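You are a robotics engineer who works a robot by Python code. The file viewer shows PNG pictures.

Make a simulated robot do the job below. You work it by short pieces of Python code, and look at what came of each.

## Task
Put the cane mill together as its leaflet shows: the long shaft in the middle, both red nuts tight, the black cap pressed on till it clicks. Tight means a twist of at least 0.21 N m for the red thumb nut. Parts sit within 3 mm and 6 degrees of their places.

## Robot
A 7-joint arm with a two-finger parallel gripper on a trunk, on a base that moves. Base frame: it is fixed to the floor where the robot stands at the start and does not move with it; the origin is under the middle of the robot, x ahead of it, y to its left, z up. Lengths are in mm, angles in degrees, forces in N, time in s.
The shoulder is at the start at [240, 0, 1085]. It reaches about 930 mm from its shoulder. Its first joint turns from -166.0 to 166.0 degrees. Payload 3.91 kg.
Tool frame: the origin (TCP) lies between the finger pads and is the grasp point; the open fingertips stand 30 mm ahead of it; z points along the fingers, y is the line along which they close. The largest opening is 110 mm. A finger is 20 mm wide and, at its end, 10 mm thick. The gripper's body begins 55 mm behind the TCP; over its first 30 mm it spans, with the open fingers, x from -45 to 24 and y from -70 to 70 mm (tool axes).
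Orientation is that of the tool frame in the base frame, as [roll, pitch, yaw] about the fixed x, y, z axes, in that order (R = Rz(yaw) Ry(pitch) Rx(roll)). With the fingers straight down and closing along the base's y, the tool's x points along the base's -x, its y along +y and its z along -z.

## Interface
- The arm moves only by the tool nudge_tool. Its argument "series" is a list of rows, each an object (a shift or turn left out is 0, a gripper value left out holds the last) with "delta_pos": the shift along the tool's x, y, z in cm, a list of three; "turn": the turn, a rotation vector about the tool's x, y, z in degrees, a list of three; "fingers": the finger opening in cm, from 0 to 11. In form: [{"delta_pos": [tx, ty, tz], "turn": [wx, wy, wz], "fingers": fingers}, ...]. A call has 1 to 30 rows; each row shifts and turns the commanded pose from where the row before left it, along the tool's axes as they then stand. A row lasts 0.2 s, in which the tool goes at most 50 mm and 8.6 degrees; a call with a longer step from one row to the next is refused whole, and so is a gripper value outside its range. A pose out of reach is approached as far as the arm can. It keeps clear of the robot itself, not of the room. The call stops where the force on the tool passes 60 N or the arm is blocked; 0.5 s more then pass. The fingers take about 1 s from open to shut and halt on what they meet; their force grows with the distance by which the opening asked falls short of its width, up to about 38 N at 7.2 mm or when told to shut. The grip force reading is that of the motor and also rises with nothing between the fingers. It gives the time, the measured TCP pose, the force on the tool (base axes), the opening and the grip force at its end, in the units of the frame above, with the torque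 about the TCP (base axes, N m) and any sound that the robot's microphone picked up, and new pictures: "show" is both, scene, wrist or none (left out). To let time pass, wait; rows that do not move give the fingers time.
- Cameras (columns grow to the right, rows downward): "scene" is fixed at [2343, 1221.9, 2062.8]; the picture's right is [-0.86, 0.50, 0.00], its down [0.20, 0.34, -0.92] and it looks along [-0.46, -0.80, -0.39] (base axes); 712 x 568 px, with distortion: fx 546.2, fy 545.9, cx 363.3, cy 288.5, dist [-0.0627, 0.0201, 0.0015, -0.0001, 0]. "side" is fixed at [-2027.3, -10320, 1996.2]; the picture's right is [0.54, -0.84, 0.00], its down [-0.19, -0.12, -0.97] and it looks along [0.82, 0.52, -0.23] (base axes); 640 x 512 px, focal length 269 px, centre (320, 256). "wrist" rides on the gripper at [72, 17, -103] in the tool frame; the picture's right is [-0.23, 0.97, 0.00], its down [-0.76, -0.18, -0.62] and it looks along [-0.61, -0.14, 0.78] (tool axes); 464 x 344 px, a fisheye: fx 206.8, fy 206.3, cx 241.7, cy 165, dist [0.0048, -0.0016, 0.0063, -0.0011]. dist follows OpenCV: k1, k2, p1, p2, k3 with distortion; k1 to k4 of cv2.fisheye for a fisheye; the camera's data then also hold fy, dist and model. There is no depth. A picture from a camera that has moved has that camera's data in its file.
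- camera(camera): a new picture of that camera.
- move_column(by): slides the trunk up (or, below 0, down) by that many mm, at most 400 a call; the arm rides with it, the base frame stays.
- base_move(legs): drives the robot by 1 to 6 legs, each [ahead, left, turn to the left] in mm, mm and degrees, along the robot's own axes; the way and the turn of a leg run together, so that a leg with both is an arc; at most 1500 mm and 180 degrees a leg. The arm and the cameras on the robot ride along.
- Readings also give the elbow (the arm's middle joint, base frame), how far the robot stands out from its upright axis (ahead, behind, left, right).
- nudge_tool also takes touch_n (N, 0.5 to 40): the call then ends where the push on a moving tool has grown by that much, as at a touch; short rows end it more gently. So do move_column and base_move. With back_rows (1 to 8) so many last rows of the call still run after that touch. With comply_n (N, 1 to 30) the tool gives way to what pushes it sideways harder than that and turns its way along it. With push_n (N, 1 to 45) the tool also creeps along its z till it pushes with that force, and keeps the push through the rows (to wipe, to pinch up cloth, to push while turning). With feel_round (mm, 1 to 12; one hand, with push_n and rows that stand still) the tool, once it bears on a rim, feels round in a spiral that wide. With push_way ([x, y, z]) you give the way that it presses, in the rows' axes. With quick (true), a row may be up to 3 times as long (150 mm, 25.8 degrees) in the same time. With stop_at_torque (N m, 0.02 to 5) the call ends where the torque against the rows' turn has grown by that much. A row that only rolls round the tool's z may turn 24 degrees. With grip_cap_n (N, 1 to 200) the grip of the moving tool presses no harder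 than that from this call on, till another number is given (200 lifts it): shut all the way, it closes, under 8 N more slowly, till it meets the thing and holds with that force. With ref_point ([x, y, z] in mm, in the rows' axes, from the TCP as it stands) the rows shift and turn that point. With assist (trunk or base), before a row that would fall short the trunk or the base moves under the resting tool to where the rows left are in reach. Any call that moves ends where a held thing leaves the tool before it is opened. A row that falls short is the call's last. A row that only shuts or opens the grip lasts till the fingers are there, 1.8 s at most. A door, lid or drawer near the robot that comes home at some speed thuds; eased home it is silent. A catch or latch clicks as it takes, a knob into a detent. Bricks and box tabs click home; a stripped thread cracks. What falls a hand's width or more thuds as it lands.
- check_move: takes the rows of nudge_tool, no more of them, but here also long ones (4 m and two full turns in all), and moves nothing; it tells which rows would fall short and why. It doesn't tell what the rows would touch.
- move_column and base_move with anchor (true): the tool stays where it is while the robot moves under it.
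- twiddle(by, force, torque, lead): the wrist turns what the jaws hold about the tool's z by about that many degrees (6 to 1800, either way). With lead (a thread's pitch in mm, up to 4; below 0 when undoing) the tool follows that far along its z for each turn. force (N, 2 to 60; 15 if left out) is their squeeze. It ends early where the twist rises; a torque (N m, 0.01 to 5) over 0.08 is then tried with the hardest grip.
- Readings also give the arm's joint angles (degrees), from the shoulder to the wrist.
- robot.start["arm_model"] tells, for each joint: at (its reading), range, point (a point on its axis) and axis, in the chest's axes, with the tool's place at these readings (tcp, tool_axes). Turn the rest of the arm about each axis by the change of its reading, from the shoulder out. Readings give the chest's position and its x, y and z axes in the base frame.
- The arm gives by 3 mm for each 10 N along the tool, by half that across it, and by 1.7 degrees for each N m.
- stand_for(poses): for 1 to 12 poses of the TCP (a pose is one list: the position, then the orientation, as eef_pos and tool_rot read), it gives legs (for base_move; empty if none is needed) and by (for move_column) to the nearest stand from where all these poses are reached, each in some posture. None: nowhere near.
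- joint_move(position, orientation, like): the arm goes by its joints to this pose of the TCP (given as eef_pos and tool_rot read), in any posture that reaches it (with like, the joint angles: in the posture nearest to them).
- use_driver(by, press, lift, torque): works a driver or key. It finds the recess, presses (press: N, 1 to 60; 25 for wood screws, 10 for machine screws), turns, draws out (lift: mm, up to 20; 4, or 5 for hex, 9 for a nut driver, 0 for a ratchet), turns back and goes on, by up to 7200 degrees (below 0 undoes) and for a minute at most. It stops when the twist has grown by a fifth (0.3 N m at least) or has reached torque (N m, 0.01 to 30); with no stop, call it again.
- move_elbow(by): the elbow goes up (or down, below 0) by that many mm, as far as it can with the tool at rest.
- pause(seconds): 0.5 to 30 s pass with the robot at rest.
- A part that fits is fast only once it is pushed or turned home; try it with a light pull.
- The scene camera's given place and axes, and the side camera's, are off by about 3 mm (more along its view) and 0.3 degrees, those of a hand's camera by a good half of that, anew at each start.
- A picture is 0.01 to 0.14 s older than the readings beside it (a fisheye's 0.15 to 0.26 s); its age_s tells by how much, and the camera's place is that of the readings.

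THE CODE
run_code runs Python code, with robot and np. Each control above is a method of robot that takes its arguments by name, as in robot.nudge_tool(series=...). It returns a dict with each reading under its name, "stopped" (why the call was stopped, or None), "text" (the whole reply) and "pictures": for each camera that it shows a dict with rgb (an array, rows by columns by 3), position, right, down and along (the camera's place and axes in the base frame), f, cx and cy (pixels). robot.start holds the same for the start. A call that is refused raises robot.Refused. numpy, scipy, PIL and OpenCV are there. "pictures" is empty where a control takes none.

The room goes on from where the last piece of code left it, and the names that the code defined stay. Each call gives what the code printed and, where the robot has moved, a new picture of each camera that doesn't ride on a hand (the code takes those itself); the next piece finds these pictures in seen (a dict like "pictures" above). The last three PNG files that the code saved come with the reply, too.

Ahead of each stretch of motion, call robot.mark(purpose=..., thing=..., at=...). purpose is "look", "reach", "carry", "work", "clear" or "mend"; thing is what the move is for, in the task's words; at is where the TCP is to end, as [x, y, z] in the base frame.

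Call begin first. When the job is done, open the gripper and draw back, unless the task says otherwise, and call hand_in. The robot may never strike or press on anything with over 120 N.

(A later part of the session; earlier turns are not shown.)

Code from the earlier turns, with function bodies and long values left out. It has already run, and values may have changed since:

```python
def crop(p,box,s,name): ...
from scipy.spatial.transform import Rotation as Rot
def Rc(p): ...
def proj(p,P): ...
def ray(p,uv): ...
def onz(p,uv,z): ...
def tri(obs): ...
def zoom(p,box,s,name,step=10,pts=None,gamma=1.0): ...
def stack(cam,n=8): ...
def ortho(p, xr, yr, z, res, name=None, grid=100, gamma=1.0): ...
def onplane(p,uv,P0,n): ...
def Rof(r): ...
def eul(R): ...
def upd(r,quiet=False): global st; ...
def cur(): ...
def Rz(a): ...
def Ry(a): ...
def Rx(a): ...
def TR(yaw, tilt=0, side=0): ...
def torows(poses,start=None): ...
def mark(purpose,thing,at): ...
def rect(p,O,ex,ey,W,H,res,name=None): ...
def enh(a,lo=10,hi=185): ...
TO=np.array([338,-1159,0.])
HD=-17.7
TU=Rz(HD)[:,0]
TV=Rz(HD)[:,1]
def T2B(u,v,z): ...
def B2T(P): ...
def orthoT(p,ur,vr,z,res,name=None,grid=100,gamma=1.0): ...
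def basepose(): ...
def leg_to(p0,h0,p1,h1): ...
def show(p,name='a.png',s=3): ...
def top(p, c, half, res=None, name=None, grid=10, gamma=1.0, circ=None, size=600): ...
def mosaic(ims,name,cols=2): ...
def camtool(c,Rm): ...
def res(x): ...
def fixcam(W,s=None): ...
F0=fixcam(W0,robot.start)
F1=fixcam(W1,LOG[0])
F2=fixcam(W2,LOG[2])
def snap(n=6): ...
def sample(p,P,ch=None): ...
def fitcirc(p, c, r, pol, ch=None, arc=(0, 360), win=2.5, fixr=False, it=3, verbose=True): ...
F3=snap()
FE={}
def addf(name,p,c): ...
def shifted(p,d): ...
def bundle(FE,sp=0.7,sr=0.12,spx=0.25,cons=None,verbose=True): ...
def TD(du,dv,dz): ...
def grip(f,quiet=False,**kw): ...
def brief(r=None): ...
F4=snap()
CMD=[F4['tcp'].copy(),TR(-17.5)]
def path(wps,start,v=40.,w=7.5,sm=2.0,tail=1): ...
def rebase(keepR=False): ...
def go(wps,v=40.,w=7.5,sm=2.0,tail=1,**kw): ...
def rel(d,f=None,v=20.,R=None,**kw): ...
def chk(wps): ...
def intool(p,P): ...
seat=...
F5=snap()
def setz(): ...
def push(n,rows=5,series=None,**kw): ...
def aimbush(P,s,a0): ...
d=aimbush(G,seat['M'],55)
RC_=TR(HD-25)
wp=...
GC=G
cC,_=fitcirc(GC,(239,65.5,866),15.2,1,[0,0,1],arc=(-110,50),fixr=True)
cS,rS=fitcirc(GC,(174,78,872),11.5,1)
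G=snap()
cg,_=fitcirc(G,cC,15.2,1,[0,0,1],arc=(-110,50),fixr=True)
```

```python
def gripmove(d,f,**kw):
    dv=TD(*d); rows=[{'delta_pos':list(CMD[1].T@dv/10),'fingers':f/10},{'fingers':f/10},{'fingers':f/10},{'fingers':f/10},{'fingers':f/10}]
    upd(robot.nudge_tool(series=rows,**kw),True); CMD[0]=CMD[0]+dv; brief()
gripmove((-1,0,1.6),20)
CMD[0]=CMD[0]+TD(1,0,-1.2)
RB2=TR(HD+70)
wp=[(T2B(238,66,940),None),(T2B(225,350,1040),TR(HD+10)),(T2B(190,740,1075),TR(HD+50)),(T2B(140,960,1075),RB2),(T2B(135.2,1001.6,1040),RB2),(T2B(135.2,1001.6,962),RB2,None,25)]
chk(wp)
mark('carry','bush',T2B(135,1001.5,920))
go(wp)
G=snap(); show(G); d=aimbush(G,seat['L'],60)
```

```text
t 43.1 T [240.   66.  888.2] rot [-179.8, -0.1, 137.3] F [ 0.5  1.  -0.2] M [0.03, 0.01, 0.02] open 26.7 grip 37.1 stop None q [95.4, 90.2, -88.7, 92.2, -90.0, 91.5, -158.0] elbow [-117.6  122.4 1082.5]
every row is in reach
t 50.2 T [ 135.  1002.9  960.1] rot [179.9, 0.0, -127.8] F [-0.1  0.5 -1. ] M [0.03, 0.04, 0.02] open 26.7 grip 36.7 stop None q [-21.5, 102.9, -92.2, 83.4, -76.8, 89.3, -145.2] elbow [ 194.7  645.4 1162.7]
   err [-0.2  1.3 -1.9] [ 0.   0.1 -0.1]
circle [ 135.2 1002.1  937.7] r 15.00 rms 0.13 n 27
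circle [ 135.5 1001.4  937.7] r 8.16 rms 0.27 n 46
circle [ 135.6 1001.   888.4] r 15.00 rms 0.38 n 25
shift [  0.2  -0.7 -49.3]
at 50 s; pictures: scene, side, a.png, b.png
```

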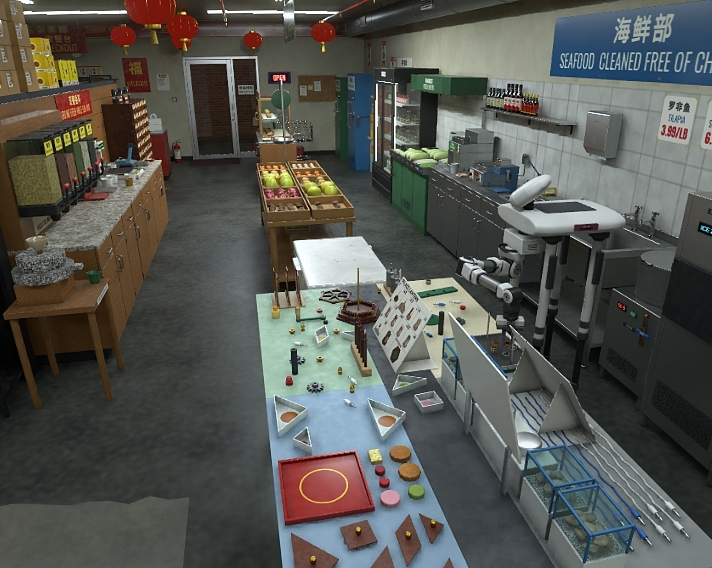

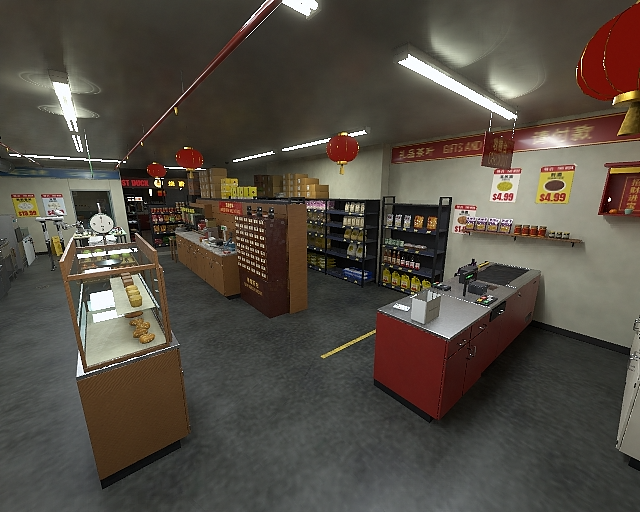

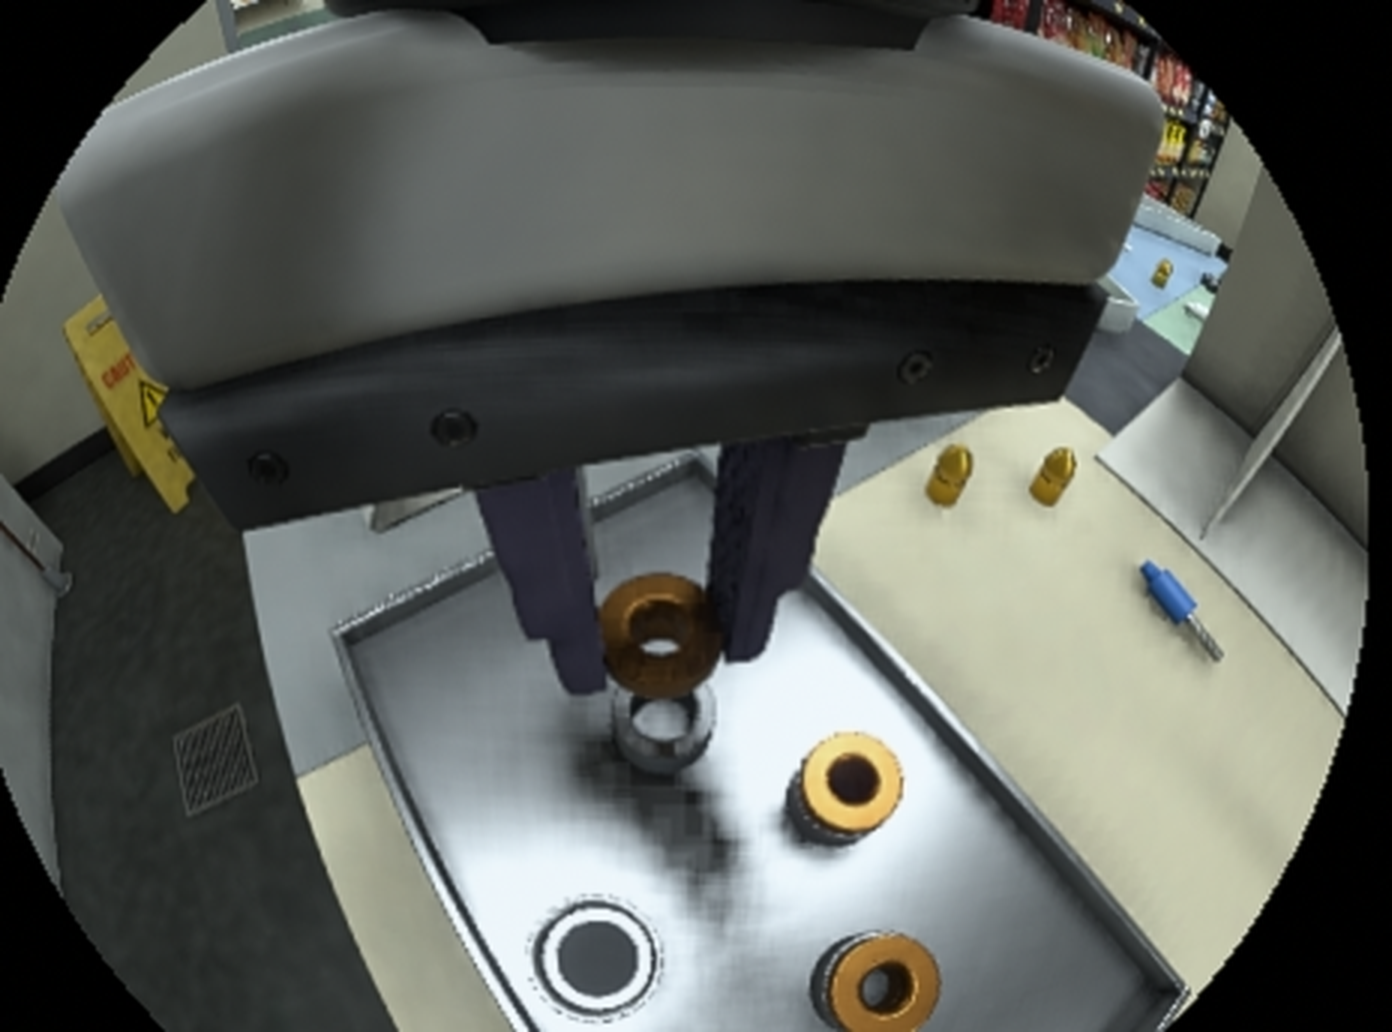

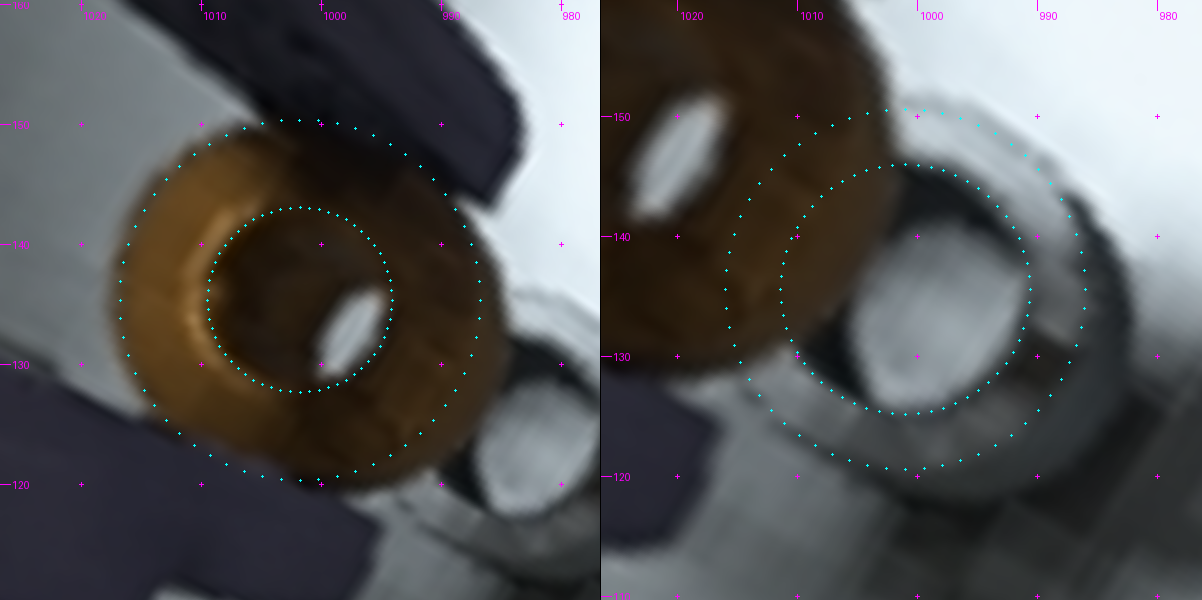

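```python
GL=G
rel((d[0]+0.4,d[1]+0.2,-26),v=14,tail=0)
r=rel((0,0,-19),v=4,sm=0,tail=1,touch_n=12)
if r['stopped']: setz()
G=snap(); print(B2T(G['tcp'])); show(G)
```

```text
t 51.4 T [ 133.7 1000.8  932.8] rot [179.9, 0.0, -127.8] F [ 0.9 -0.5 -0.6] M [0.0, -0.02, -0.03] open 26.7 grip 36.9 stop None q [-21.1, 100.9, -93.9, 84.8, -78.6, 87.2, -144.5] elbow [ 198.6  645.4 1148.1]
   err [-2.1 -0.2 -3.2] [ 0.   0.1 -0.1]
  >> stopped in row 6: the force on the tool changed by as much as was asked; the commanded pose now lies on the row's line, as far along as the tool got
STOPPED stopped in row 6: the force on the tool changed by as much as was asked; the commanded pose now lies on the row's line, as far along as the tool got
t 53.2 T [ 135.3 1002.2  919.5] rot [-180.0, 0.3, -127.8] F [ 0.1 -0.4  1. ] M [0.02, -0.03, 0.03] open 26.7 grip 38.0 stop stopped in row 6: the force on the tool changed by as much as was asked; the commanded pose now lies on the row's line, as far along as the tool got q [-21.2, 100.0, -94.8, 85.0, -79.8, 86.0, -144.2] elbow [ 198.6  644.2 1141.6]
   err [-0.5  1.1  2.5] [ 0.3 -0.1 -0.1]
[ 135.3 1001.9  920.3]
at 53 s; pictures: scene, side, a.png
```

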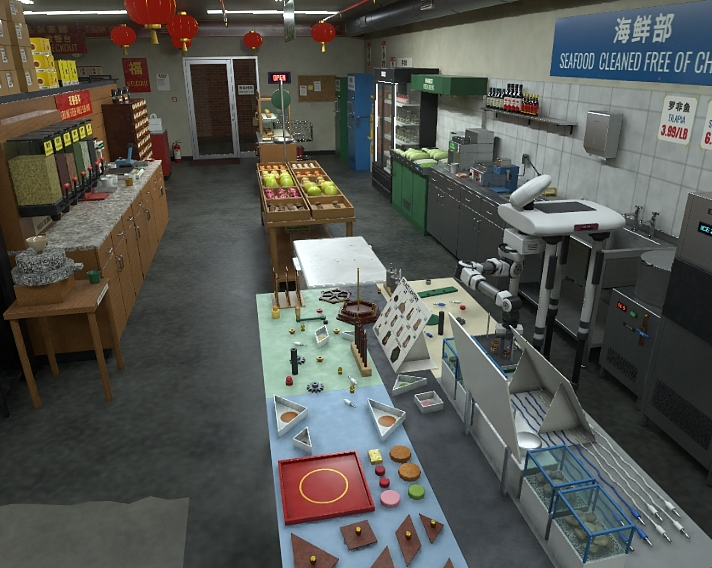

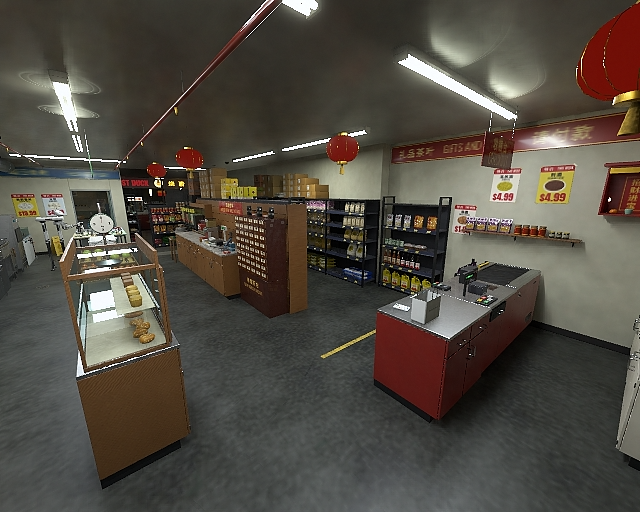

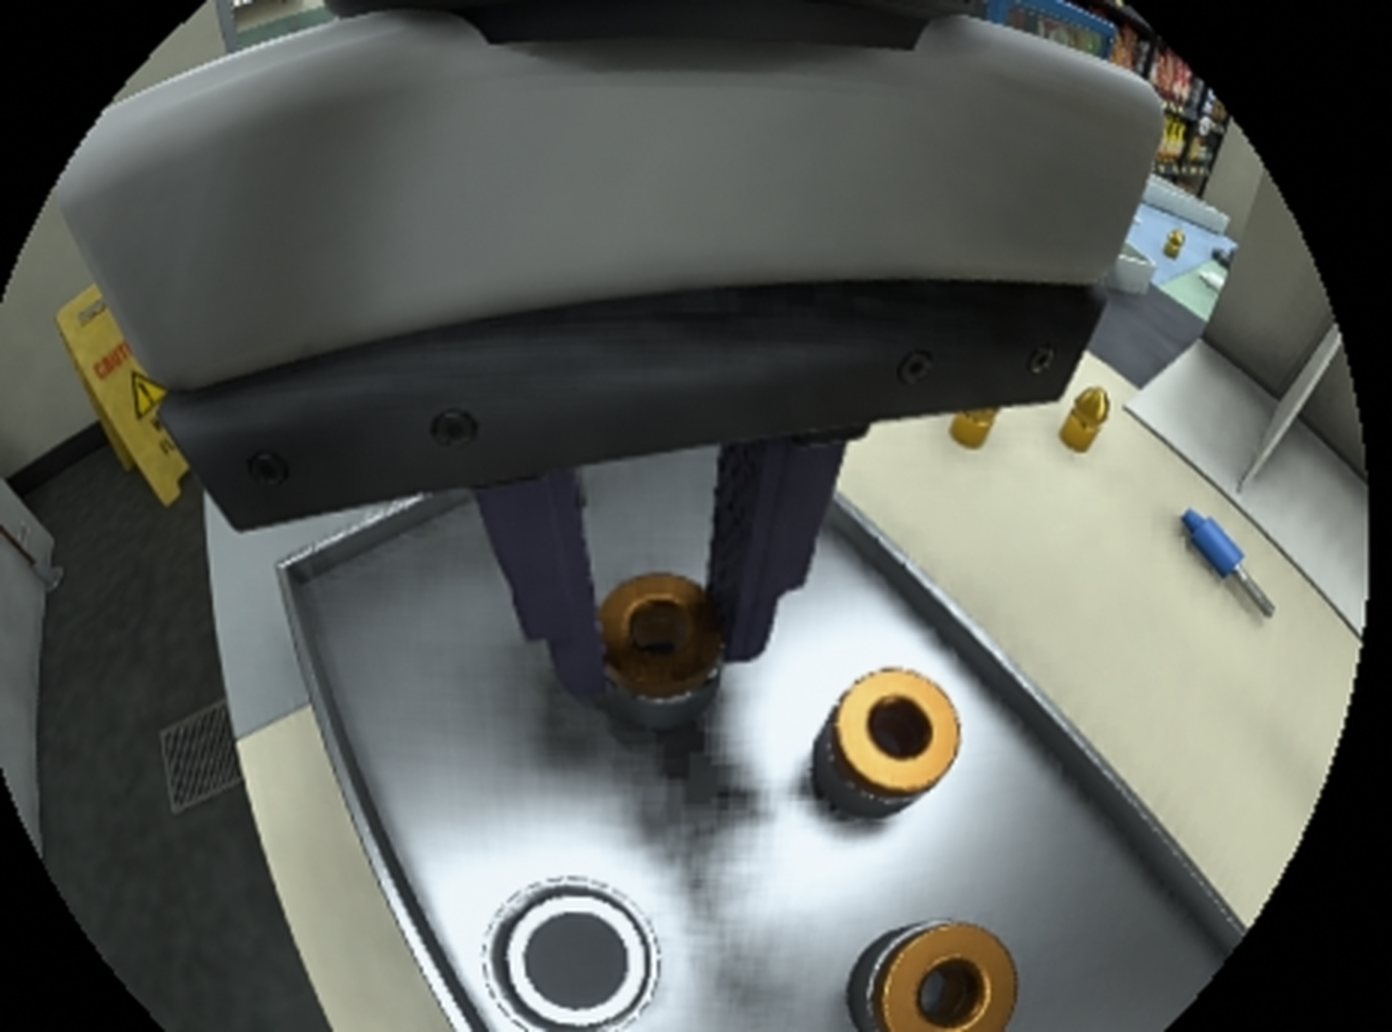

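```python
mark('clear','bush',T2B(135,1001,1000))
grip(42,quiet=True)
RS=TR(HD-25)
wp=[(T2B(135.5,1001,1040),None),(T2B(150,950,1075),None),(T2B(180,740,1075),TR(HD+45)),(T2B(178,170,990),RS,54),(T2B(175.5,78.5,940),RS,None,30),(T2B(175.5,78.5,894),RS,None,16)]
chk(wp)
mark('reach','strainer',T2B(174.5,78,892))
go(wp)
G=snap(); GS=G; show(G)
cS,_=fitcirc(G,(174.3,78,872),11.5,1); print(intool(G,T2B(*cS)),B2T(G['tcp']))
```

```text
every row is in reach
t 61.5 T [174.6  81.8 890.3] rot [179.6, 0.1, 137.4] F [0.8 0.2 0.6] M [0.02, -0.02, 0.0] open 53.9 grip 0.1 stop None q [106.2, 89.0, -87.6, 104.2, -90.0, 92.3, -156.8] elbow [-182.5  127.2 1080.8]
   err [-0.9  3.3 -3.7] [ 0.3 -0.3  0.1]
circle [174.6  79.3 872. ] r 11.37 rms 0.11 n 70
[-1.4 -1.5 19.1] [173.9  81.2 891.1]
at 62 s; pictures: scene, side, a.png
```

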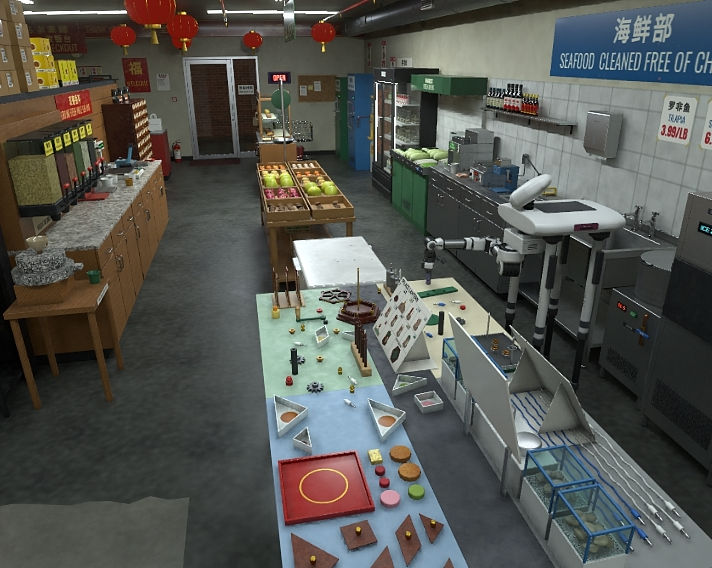

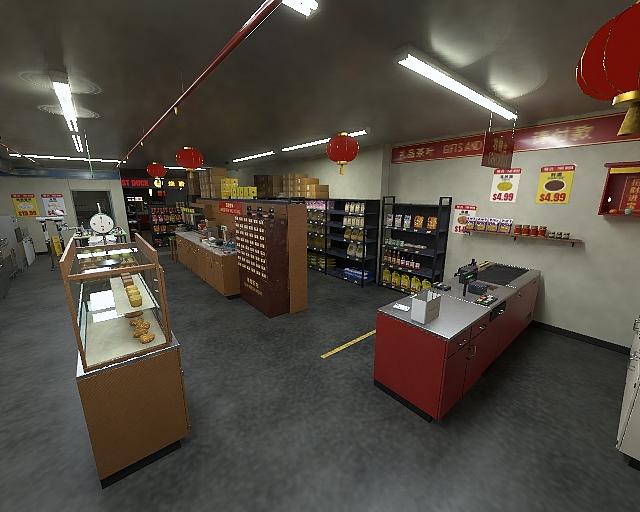

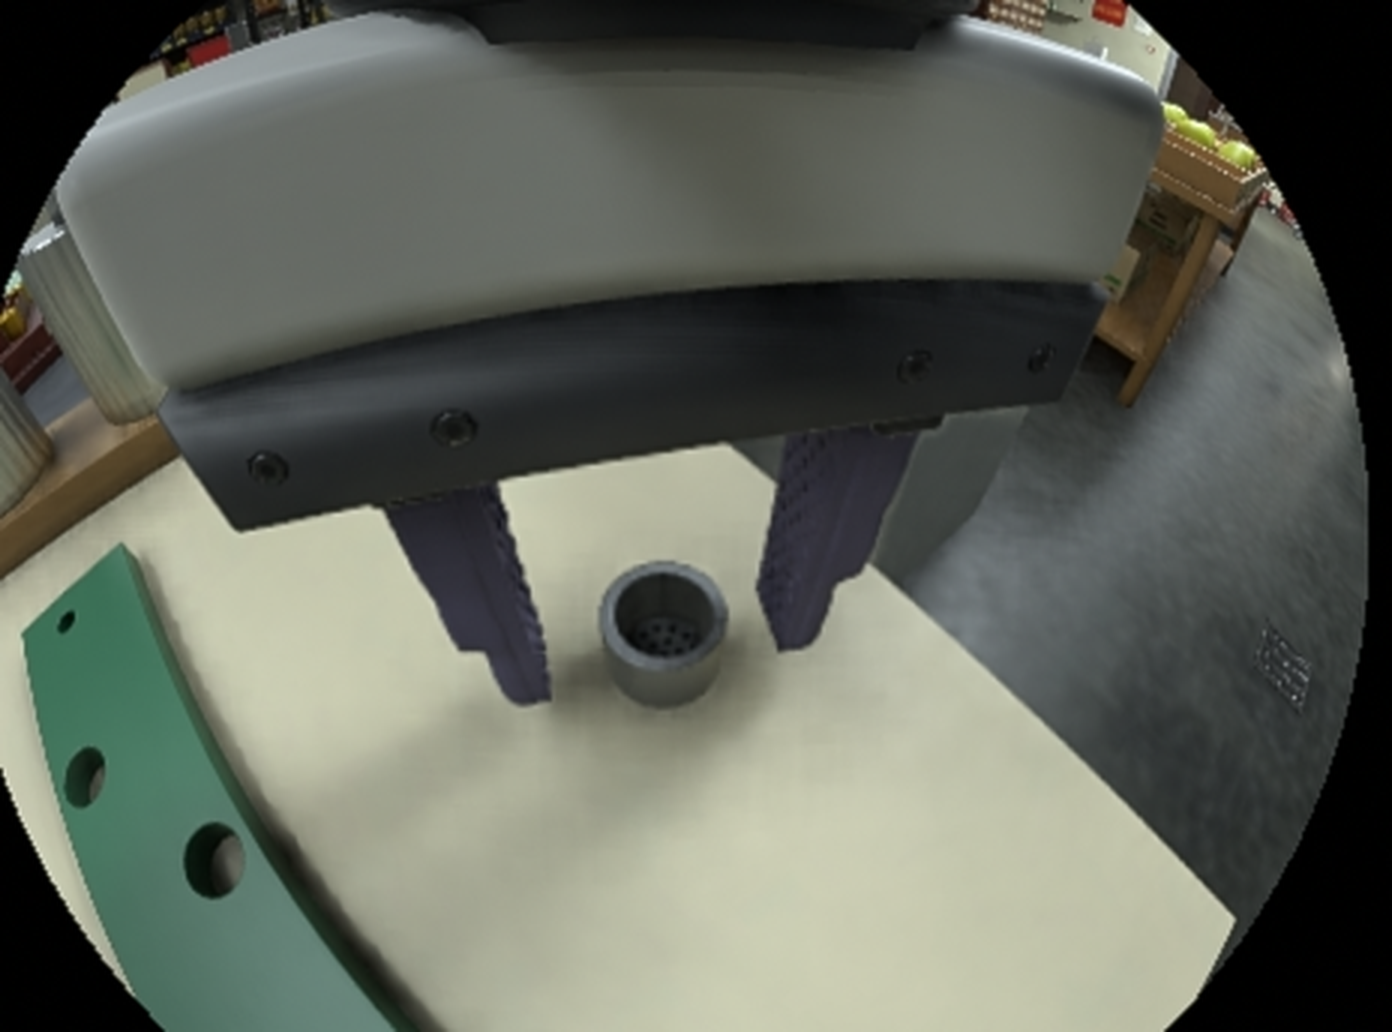

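```python
gripmove((0.5,-1.5,0),20)
CMD[0]=CMD[0]+TD(-0.5,1,-2)
RS2=TR(HD+45)
wp=[(T2B(175,79,950),None),(T2B(160,350,1030),TR(HD+5)),(T2B(105,740,1075),TR(HD+35)),(T2B(78,949,1075),RS2),(T2B(78,949.2,960),RS2,None,28)]
chk(wp)
mark('carry','strainer',T2B(78,949,917))
go(wp)
G=snap(); GD=G; show(G)
t=B2T(G['tcp'])
cs,_=fitcirc(G,t+[0,0,-19.1],11.4,1,fixr=True)
cd,rd=fitcirc(G,seat['D'],16.3,1,arc=(130,320),win=1.5)
mosaic([top(G,cs,25,circ=[(cs[0],cs[1],11.4),(cs[0],cs[1],15)]),top(G,cd,25,circ=[(cd[0],cd[1],rd),(cd[0],cd[1],19)])],'b.png')
```

```text
t 63.0 T [174.8  79.8 889.6] rot [179.6, 0.1, 137.4] F [-0.3  0.6 -0.2] M [-0.03, 0.01, 0.03] open 27.3 grip 37.6 stop None q [106.1, 89.1, -87.6, 103.7, -90.0, 92.3, -157.2] elbow [-183.6  125.6 1077.8]
every row is in reach
  >> mean force: [-0.43, -0.08, 0.01]
t 69.7 T [ 76.6 947.4 961.8] rot [179.8, 0.0, -152.6] F [ 0.   0.3 -0.5] M [-0.01, 0.01, -0.03] open 27.3 grip 37.7 stop None q [-15.2, 103.7, -88.9, 101.0, -76.3, 88.3, -108.5] elbow [ 208.3  611.1 1169.9]
   err [-1.4 -1.8  1.8] [0.1 0.1 0.1]
circle [ 76.8 947.2 944.7] r 11.40 rms 0.26 n 72
circle [ 77.9 948.5 882.5] r 16.87 rms 0.14 n 34
at 70 s; pictures: scene, side, a.png, b.png
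```

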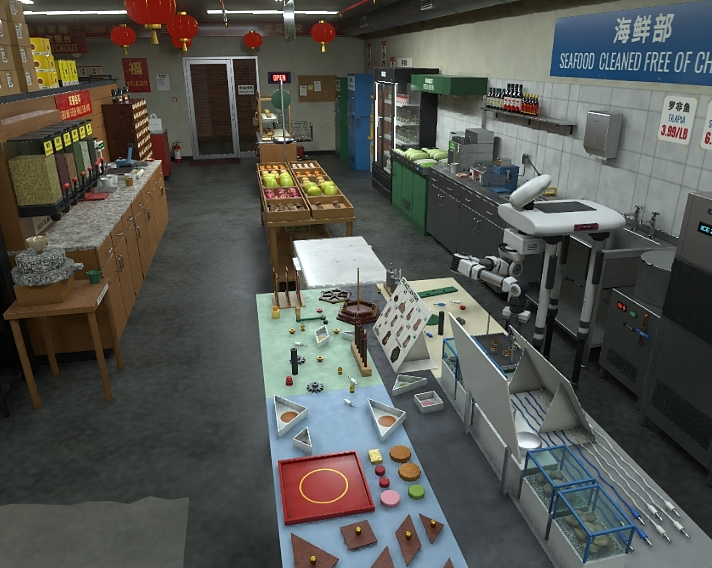

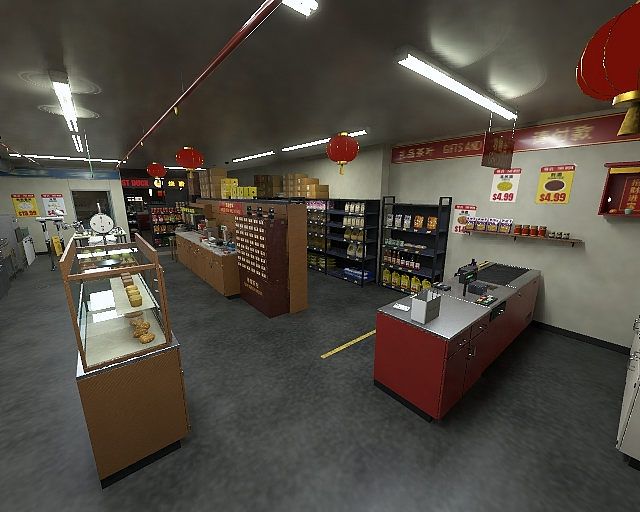

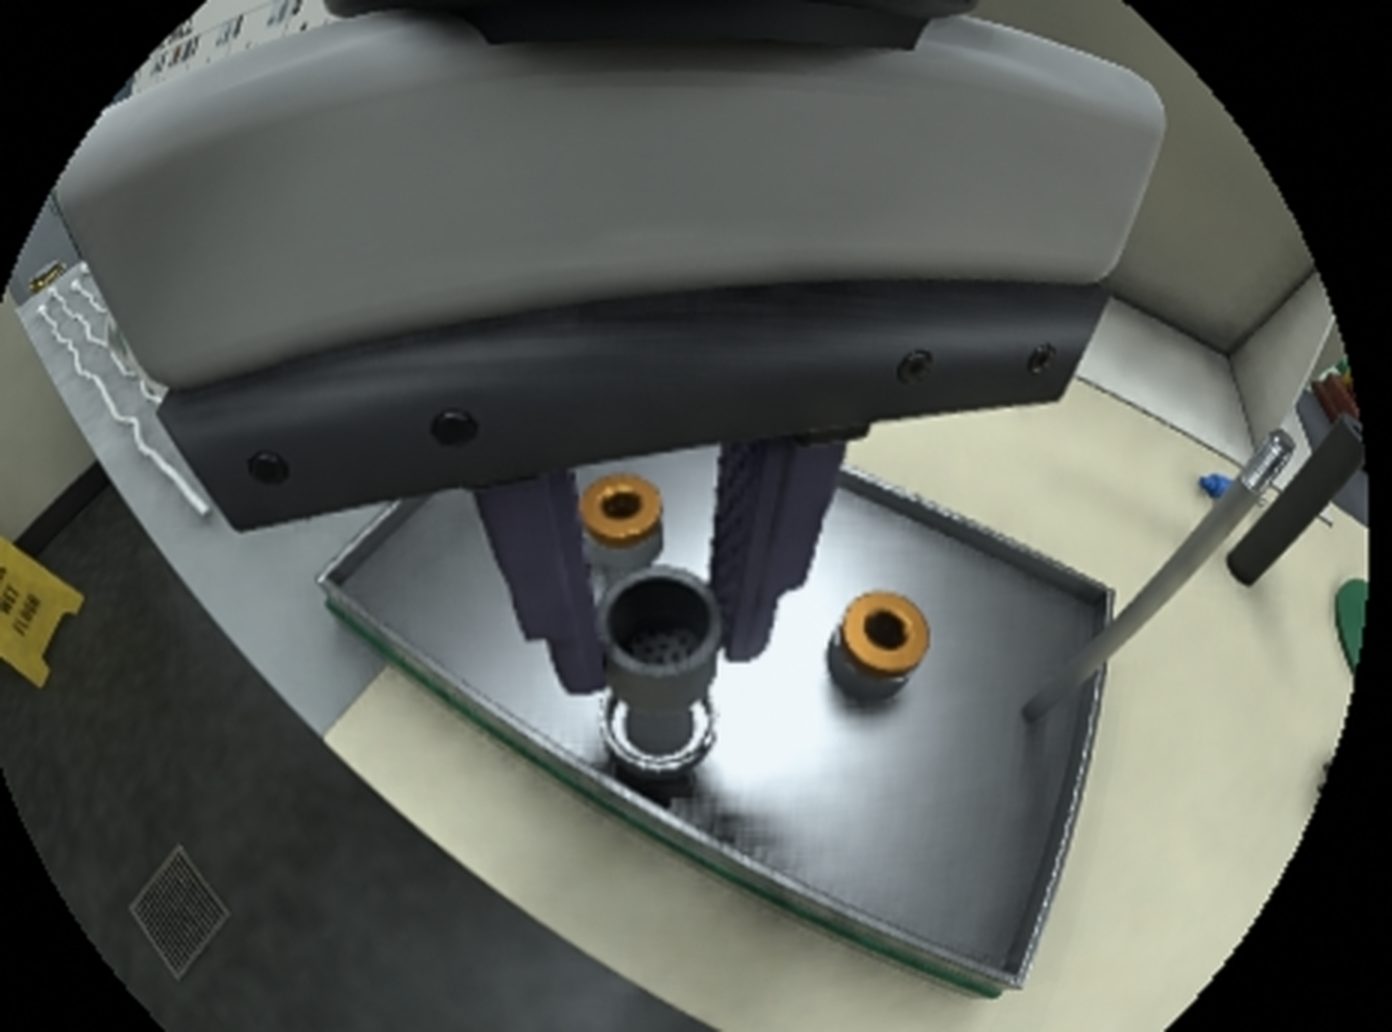

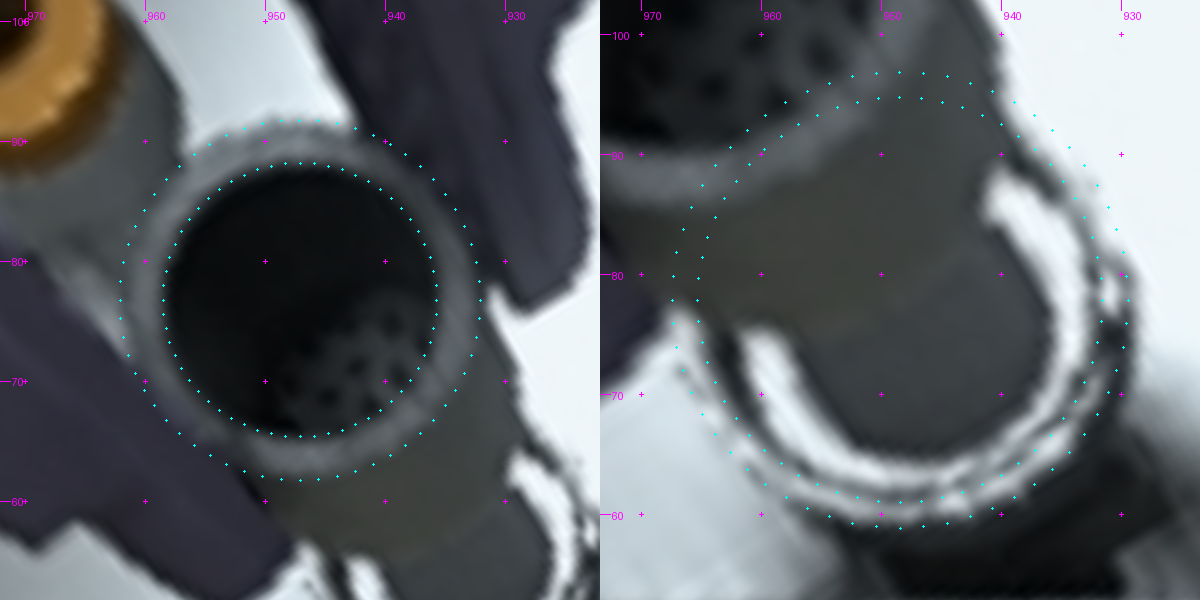

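```python
rel((0.9,1.1,-30),v=15,tail=0)
r=rel((0,0,-20),v=4,sm=0,tail=1,touch_n=8)
if r['stopped']: setz()
G=snap(); print(B2T(G['tcp'])); show(G)
```

```text
t 71.2 T [ 79.3 949.7 933.6] rot [179.8, 0.0, -152.6] F [ 0.5 -0.3 -0.8] M [0.0, 0.05, 0.06] open 27.3 grip 37.6 stop None q [-15.5, 101.5, -91.5, 101.5, -79.0, 86.1, -108.3] elbow [ 209.   615.6 1153.6]
   err [ 0.4 -0.6  3.6] [0.1 0.1 0.1]
  >> stopped in row 6: the force on the tool changed by as much as was asked; the commanded pose now lies on the row's line, as far along as the tool got
STOPPED stopped in row 6: the force on the tool changed by as much as was asked; the commanded pose now lies on the row's line, as far along as the tool got
t 73.1 T [ 80.1 951.2 914.8] rot [179.8, 0.0, -152.6] F [ 0.2 -1.2  1.4] M [0.0, -0.03, 0.04] open 27.3 grip 37.4 stop stopped in row 6: the force on the tool changed by as much as was asked; the commanded pose now lies on the row's line, as far along as the tool got q [-15.8, 100.2, -93.1, 101.6, -80.5, 84.8, -108.0] elbow [ 209.6  616.7 1145.4]
   err [1.2 0.9 4.8] [0.1 0.1 0.1]
[ 79.5 950.  915. ]
at 73 s; pictures: scene, side, a.png
```

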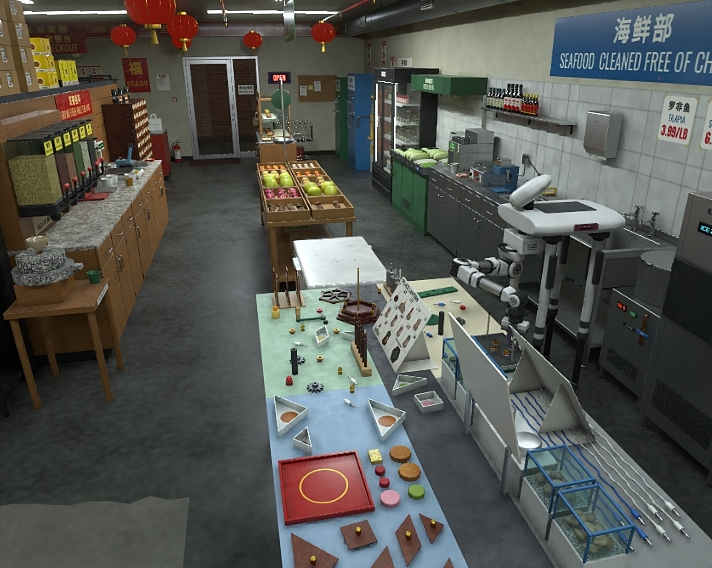

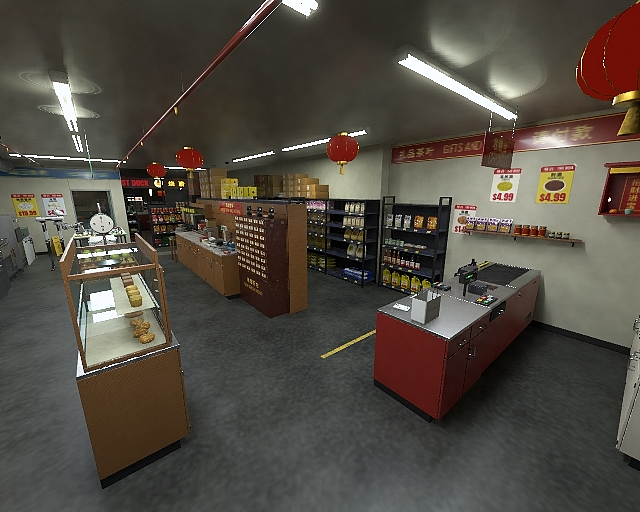

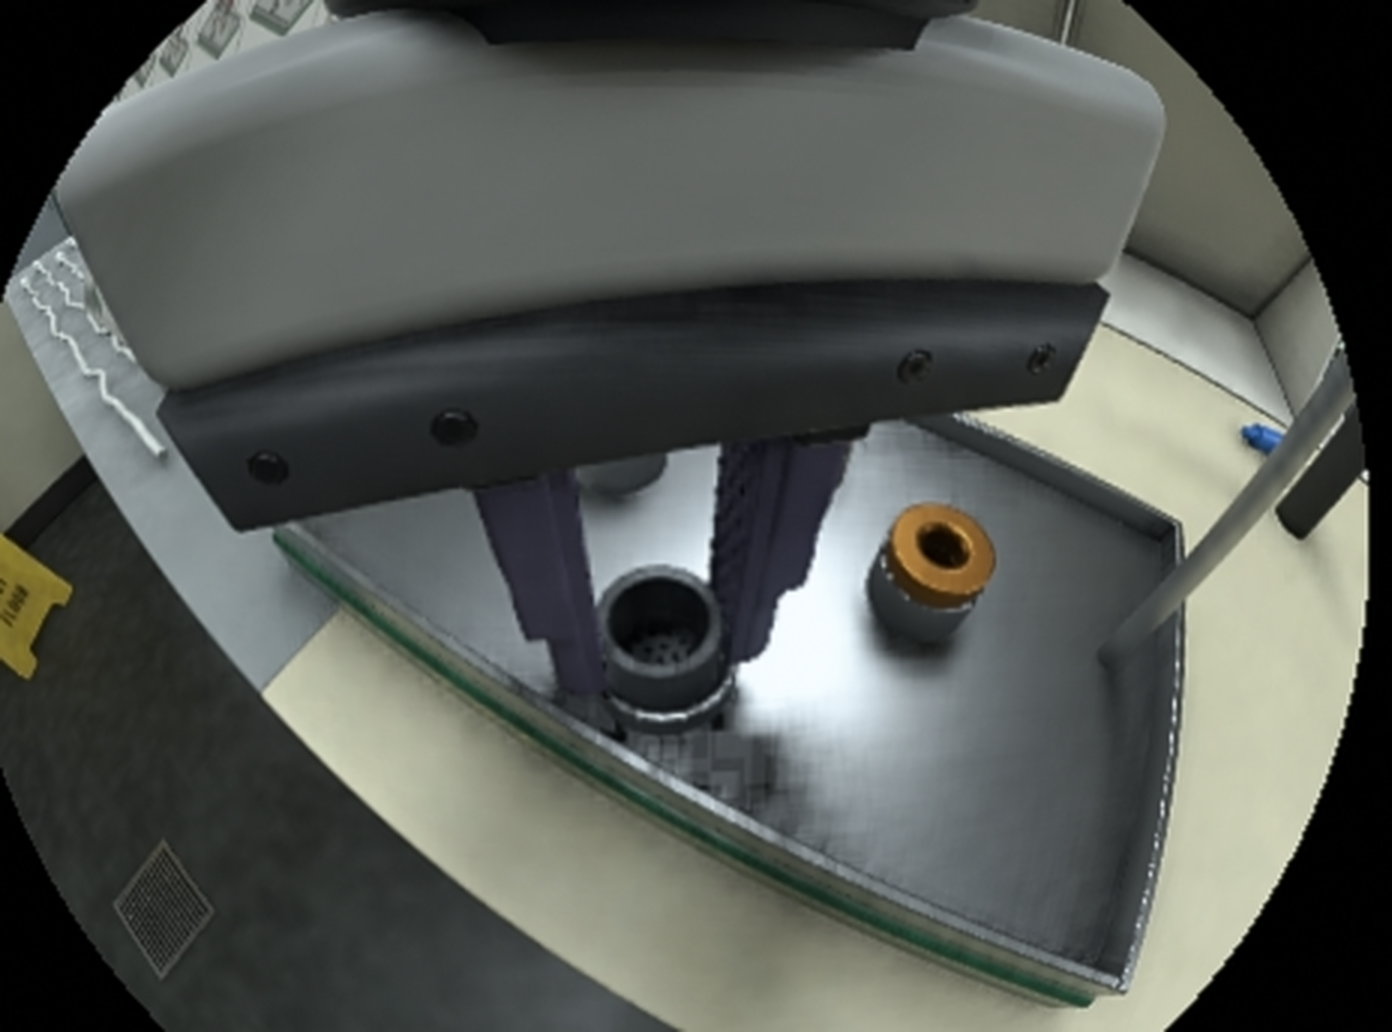

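```python
def s2p(x,y,s=3): return (463-((x+.5)/s-.5),343-((y+.5)/s-.5))
X,e=tri([(G,s2p(1125,991)),(GD,s2p(1019,987)),(F2,s2p(556,980))]); print('rim corner',B2T(X),e)
X,e=tri([(G,s2p(1179,523)),(GD,s2p(1112,592)),(F5,s2p(1007,741))]); print('rim corner far',B2T(X),e)
X,e=tri([(G,s2p(1108,655)),(GD,s2p(1032,713)),(F5,s2p(826,851)),(F2,s2p(470,792))]); print('rod foot',B2T(X),e)
print([B2T(G['tcp']+G['R']@np.array([x,y,30])) for x in(-10,10) for y in (24,28)])
zoom(GC,(370,170,464,270),9,'a.png',step=5).rotate(180).save('a.png')
zoom(F2,(55,205,105,265),16,'b.png',step=5)
zoom(F3,(45,240,95,310),14,'c.png',step=5)
```

```text
rim corner [ 51.3 805.3 881.3] [array([ 0.7, -2.4]), array([-0.3, -0.3]), array([0.7, 1.3])]
rim corner far [213.  810.2 884.4] [array([-0.5, -0.8]), array([0.3, 0.5]), array([0.1, 0.3])]
rod foot [145.3 832.4 876.6] [array([-0.7, -0.9]), array([0.3, 0.5]), array([0.1, 0.7]), array([-0.2, -0.2])]
[array([ 69.5, 974.1, 885.1]), array([ 66.7, 976.9, 885.1]), array([ 55.4, 959.9, 885.1]), array([ 52.5, 962.8, 885.1])]
at 73 s; pictures: a.png, b.png, c.png
```

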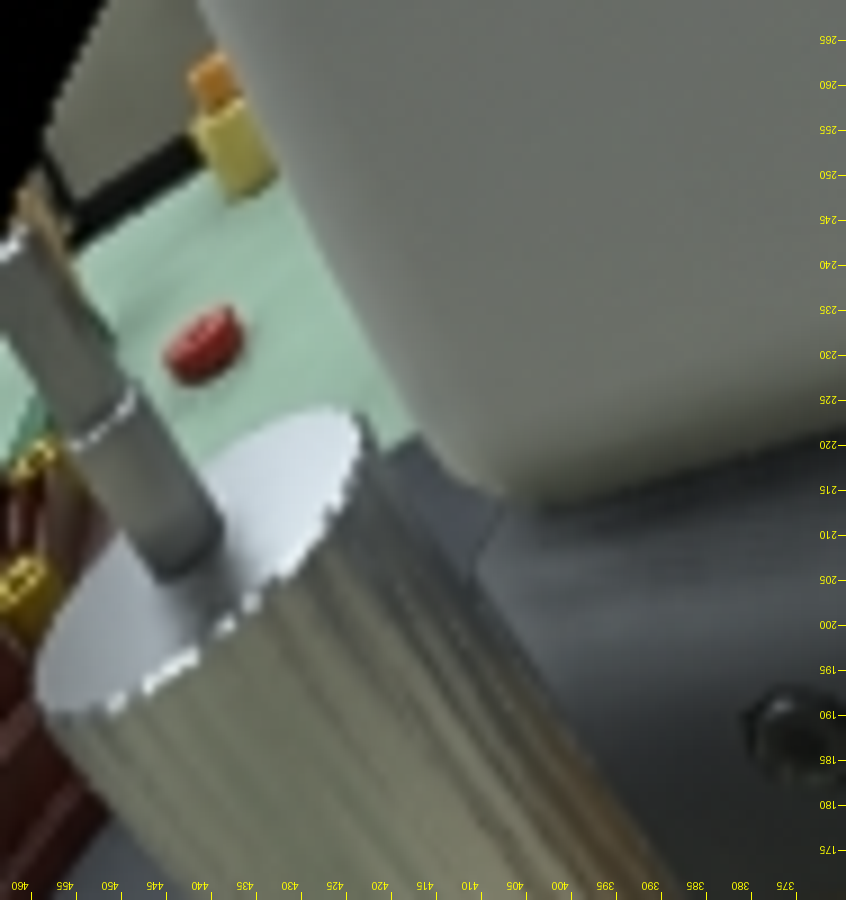

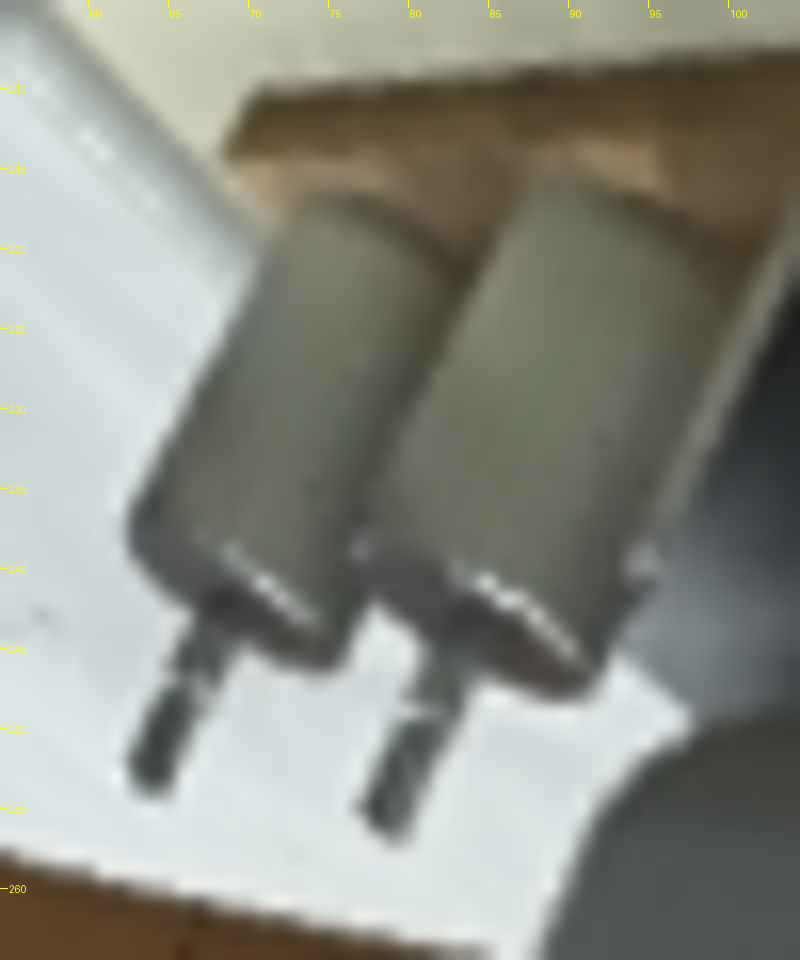

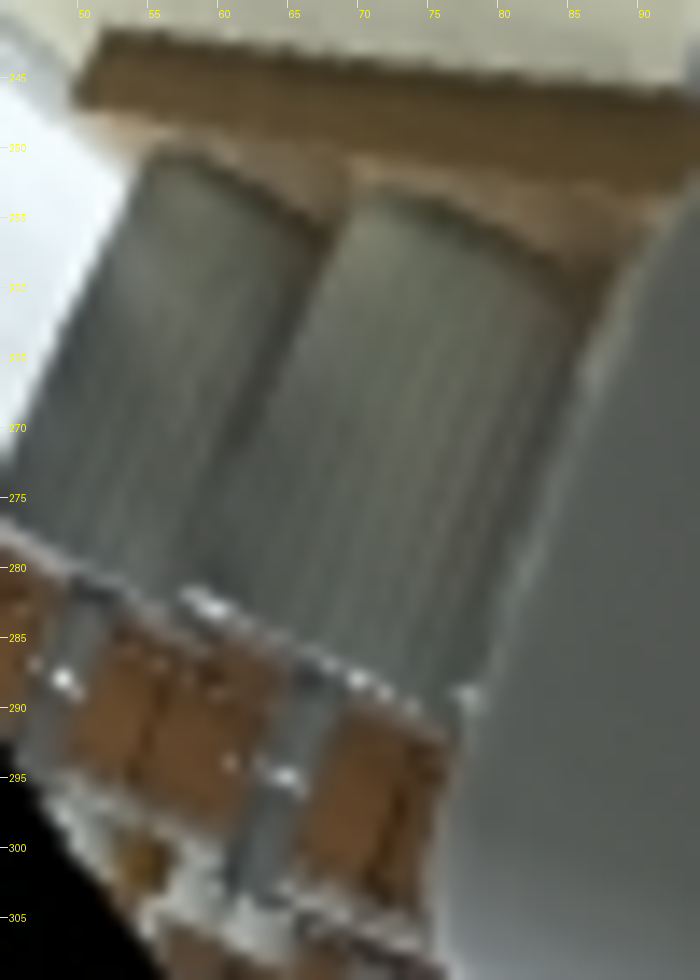

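```python
for k,o in {'Mtop':[(F2,(78.3,256)),(F3,(62.5,303)),(GC,(463,243.4)),(F0,(19.8,217.8))],'Msh':[(F2,(81,248.7)),(F3,(64.7,295)),(GC,(452.4,224.5))],'Mbase':[(F2,(83.3,243.5)),(F3,(67,287.8)),(GC,(442.4,208.9))],
 'Rtop':[(F2,(63.6,253.5)),(F1,(21.6,201.3))],'Rsh':[(F2,(66,247.5)),(F3,(49,288))],'Rbase':[(F2,(68.5,242.5)),(F3,(51,281.5))],'Ltop':[(F0,(26.2,226.3)),(F1,(34,206.3))]}.items():
    X,e=tri(o); print(k,B2T(X),e)
a=np.radians(np.arange(0,360,10))
def ring(c,r,n=36):
    a=np.linspace(0,2*np.pi,n,endpoint=False); return TO+(c[0]+r*np.cos(a))[:,None]*TU+(c[1]+r*np.sin(a))[:,None]*TV+np.array([0,0,c[2]])
```

```text
Mtop [ 410.5  195.1 1006.2] [array([0.2, 0. ]), array([-0.6,  0.5]), array([-1.1, -2.2]), array([0. , 0.3])]
Msh [409.2 195.4 982.9] [array([0.1, 0.5]), array([-0.3,  0.1]), array([-0.6, -1.5])]
Mbase [408.7 195.  962.6] [array([0.1, 0. ]), array([-0.2,  0.1]), array([-0.1, -0.2])]
Rtop [424.7  77.3 998.7] [array([-0.1, -0.4]), array([0.2, 0.2])]
Rsh [415.8  94.7 981. ] [array([0.2, 0.1]), array([-0.3, -0.1])]
Rbase [415.   94.5 960.7] [array([-0., -0.]), array([0., 0.])]
Ltop [ 410.2  286.4 1035.3] [array([0. , 0.2]), array([-0.1, -0.2])]
at 73 s; pictures: none, as the robot has not moved
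```

```python
addf('gear',F4,(193.8,598.5,875)); FE['gear']=FE['gear'][:2]
mosaic([top(F2,(193.8,598.5,875),16),top(F4,(193.8,598.5,872),16,gamma=0.6),top(F2,(193.8,598.5,860),42),top(F4,(193.8,598.5,860),42,gamma=0.7)],'a.png')
pts=np.concatenate([ring((409,195,962.5),27),ring((409,195,872),27),ring((409,195,983),6,12),ring((409,195,962.5),6,12),ring((409,286.5,872),27)])
zoom(GC,(370,100,464,250),7,'b.png',step=10,pts=pts).rotate(180).save('b.png')
```

```text
at 73 s; pictures: a.png, b.png
```

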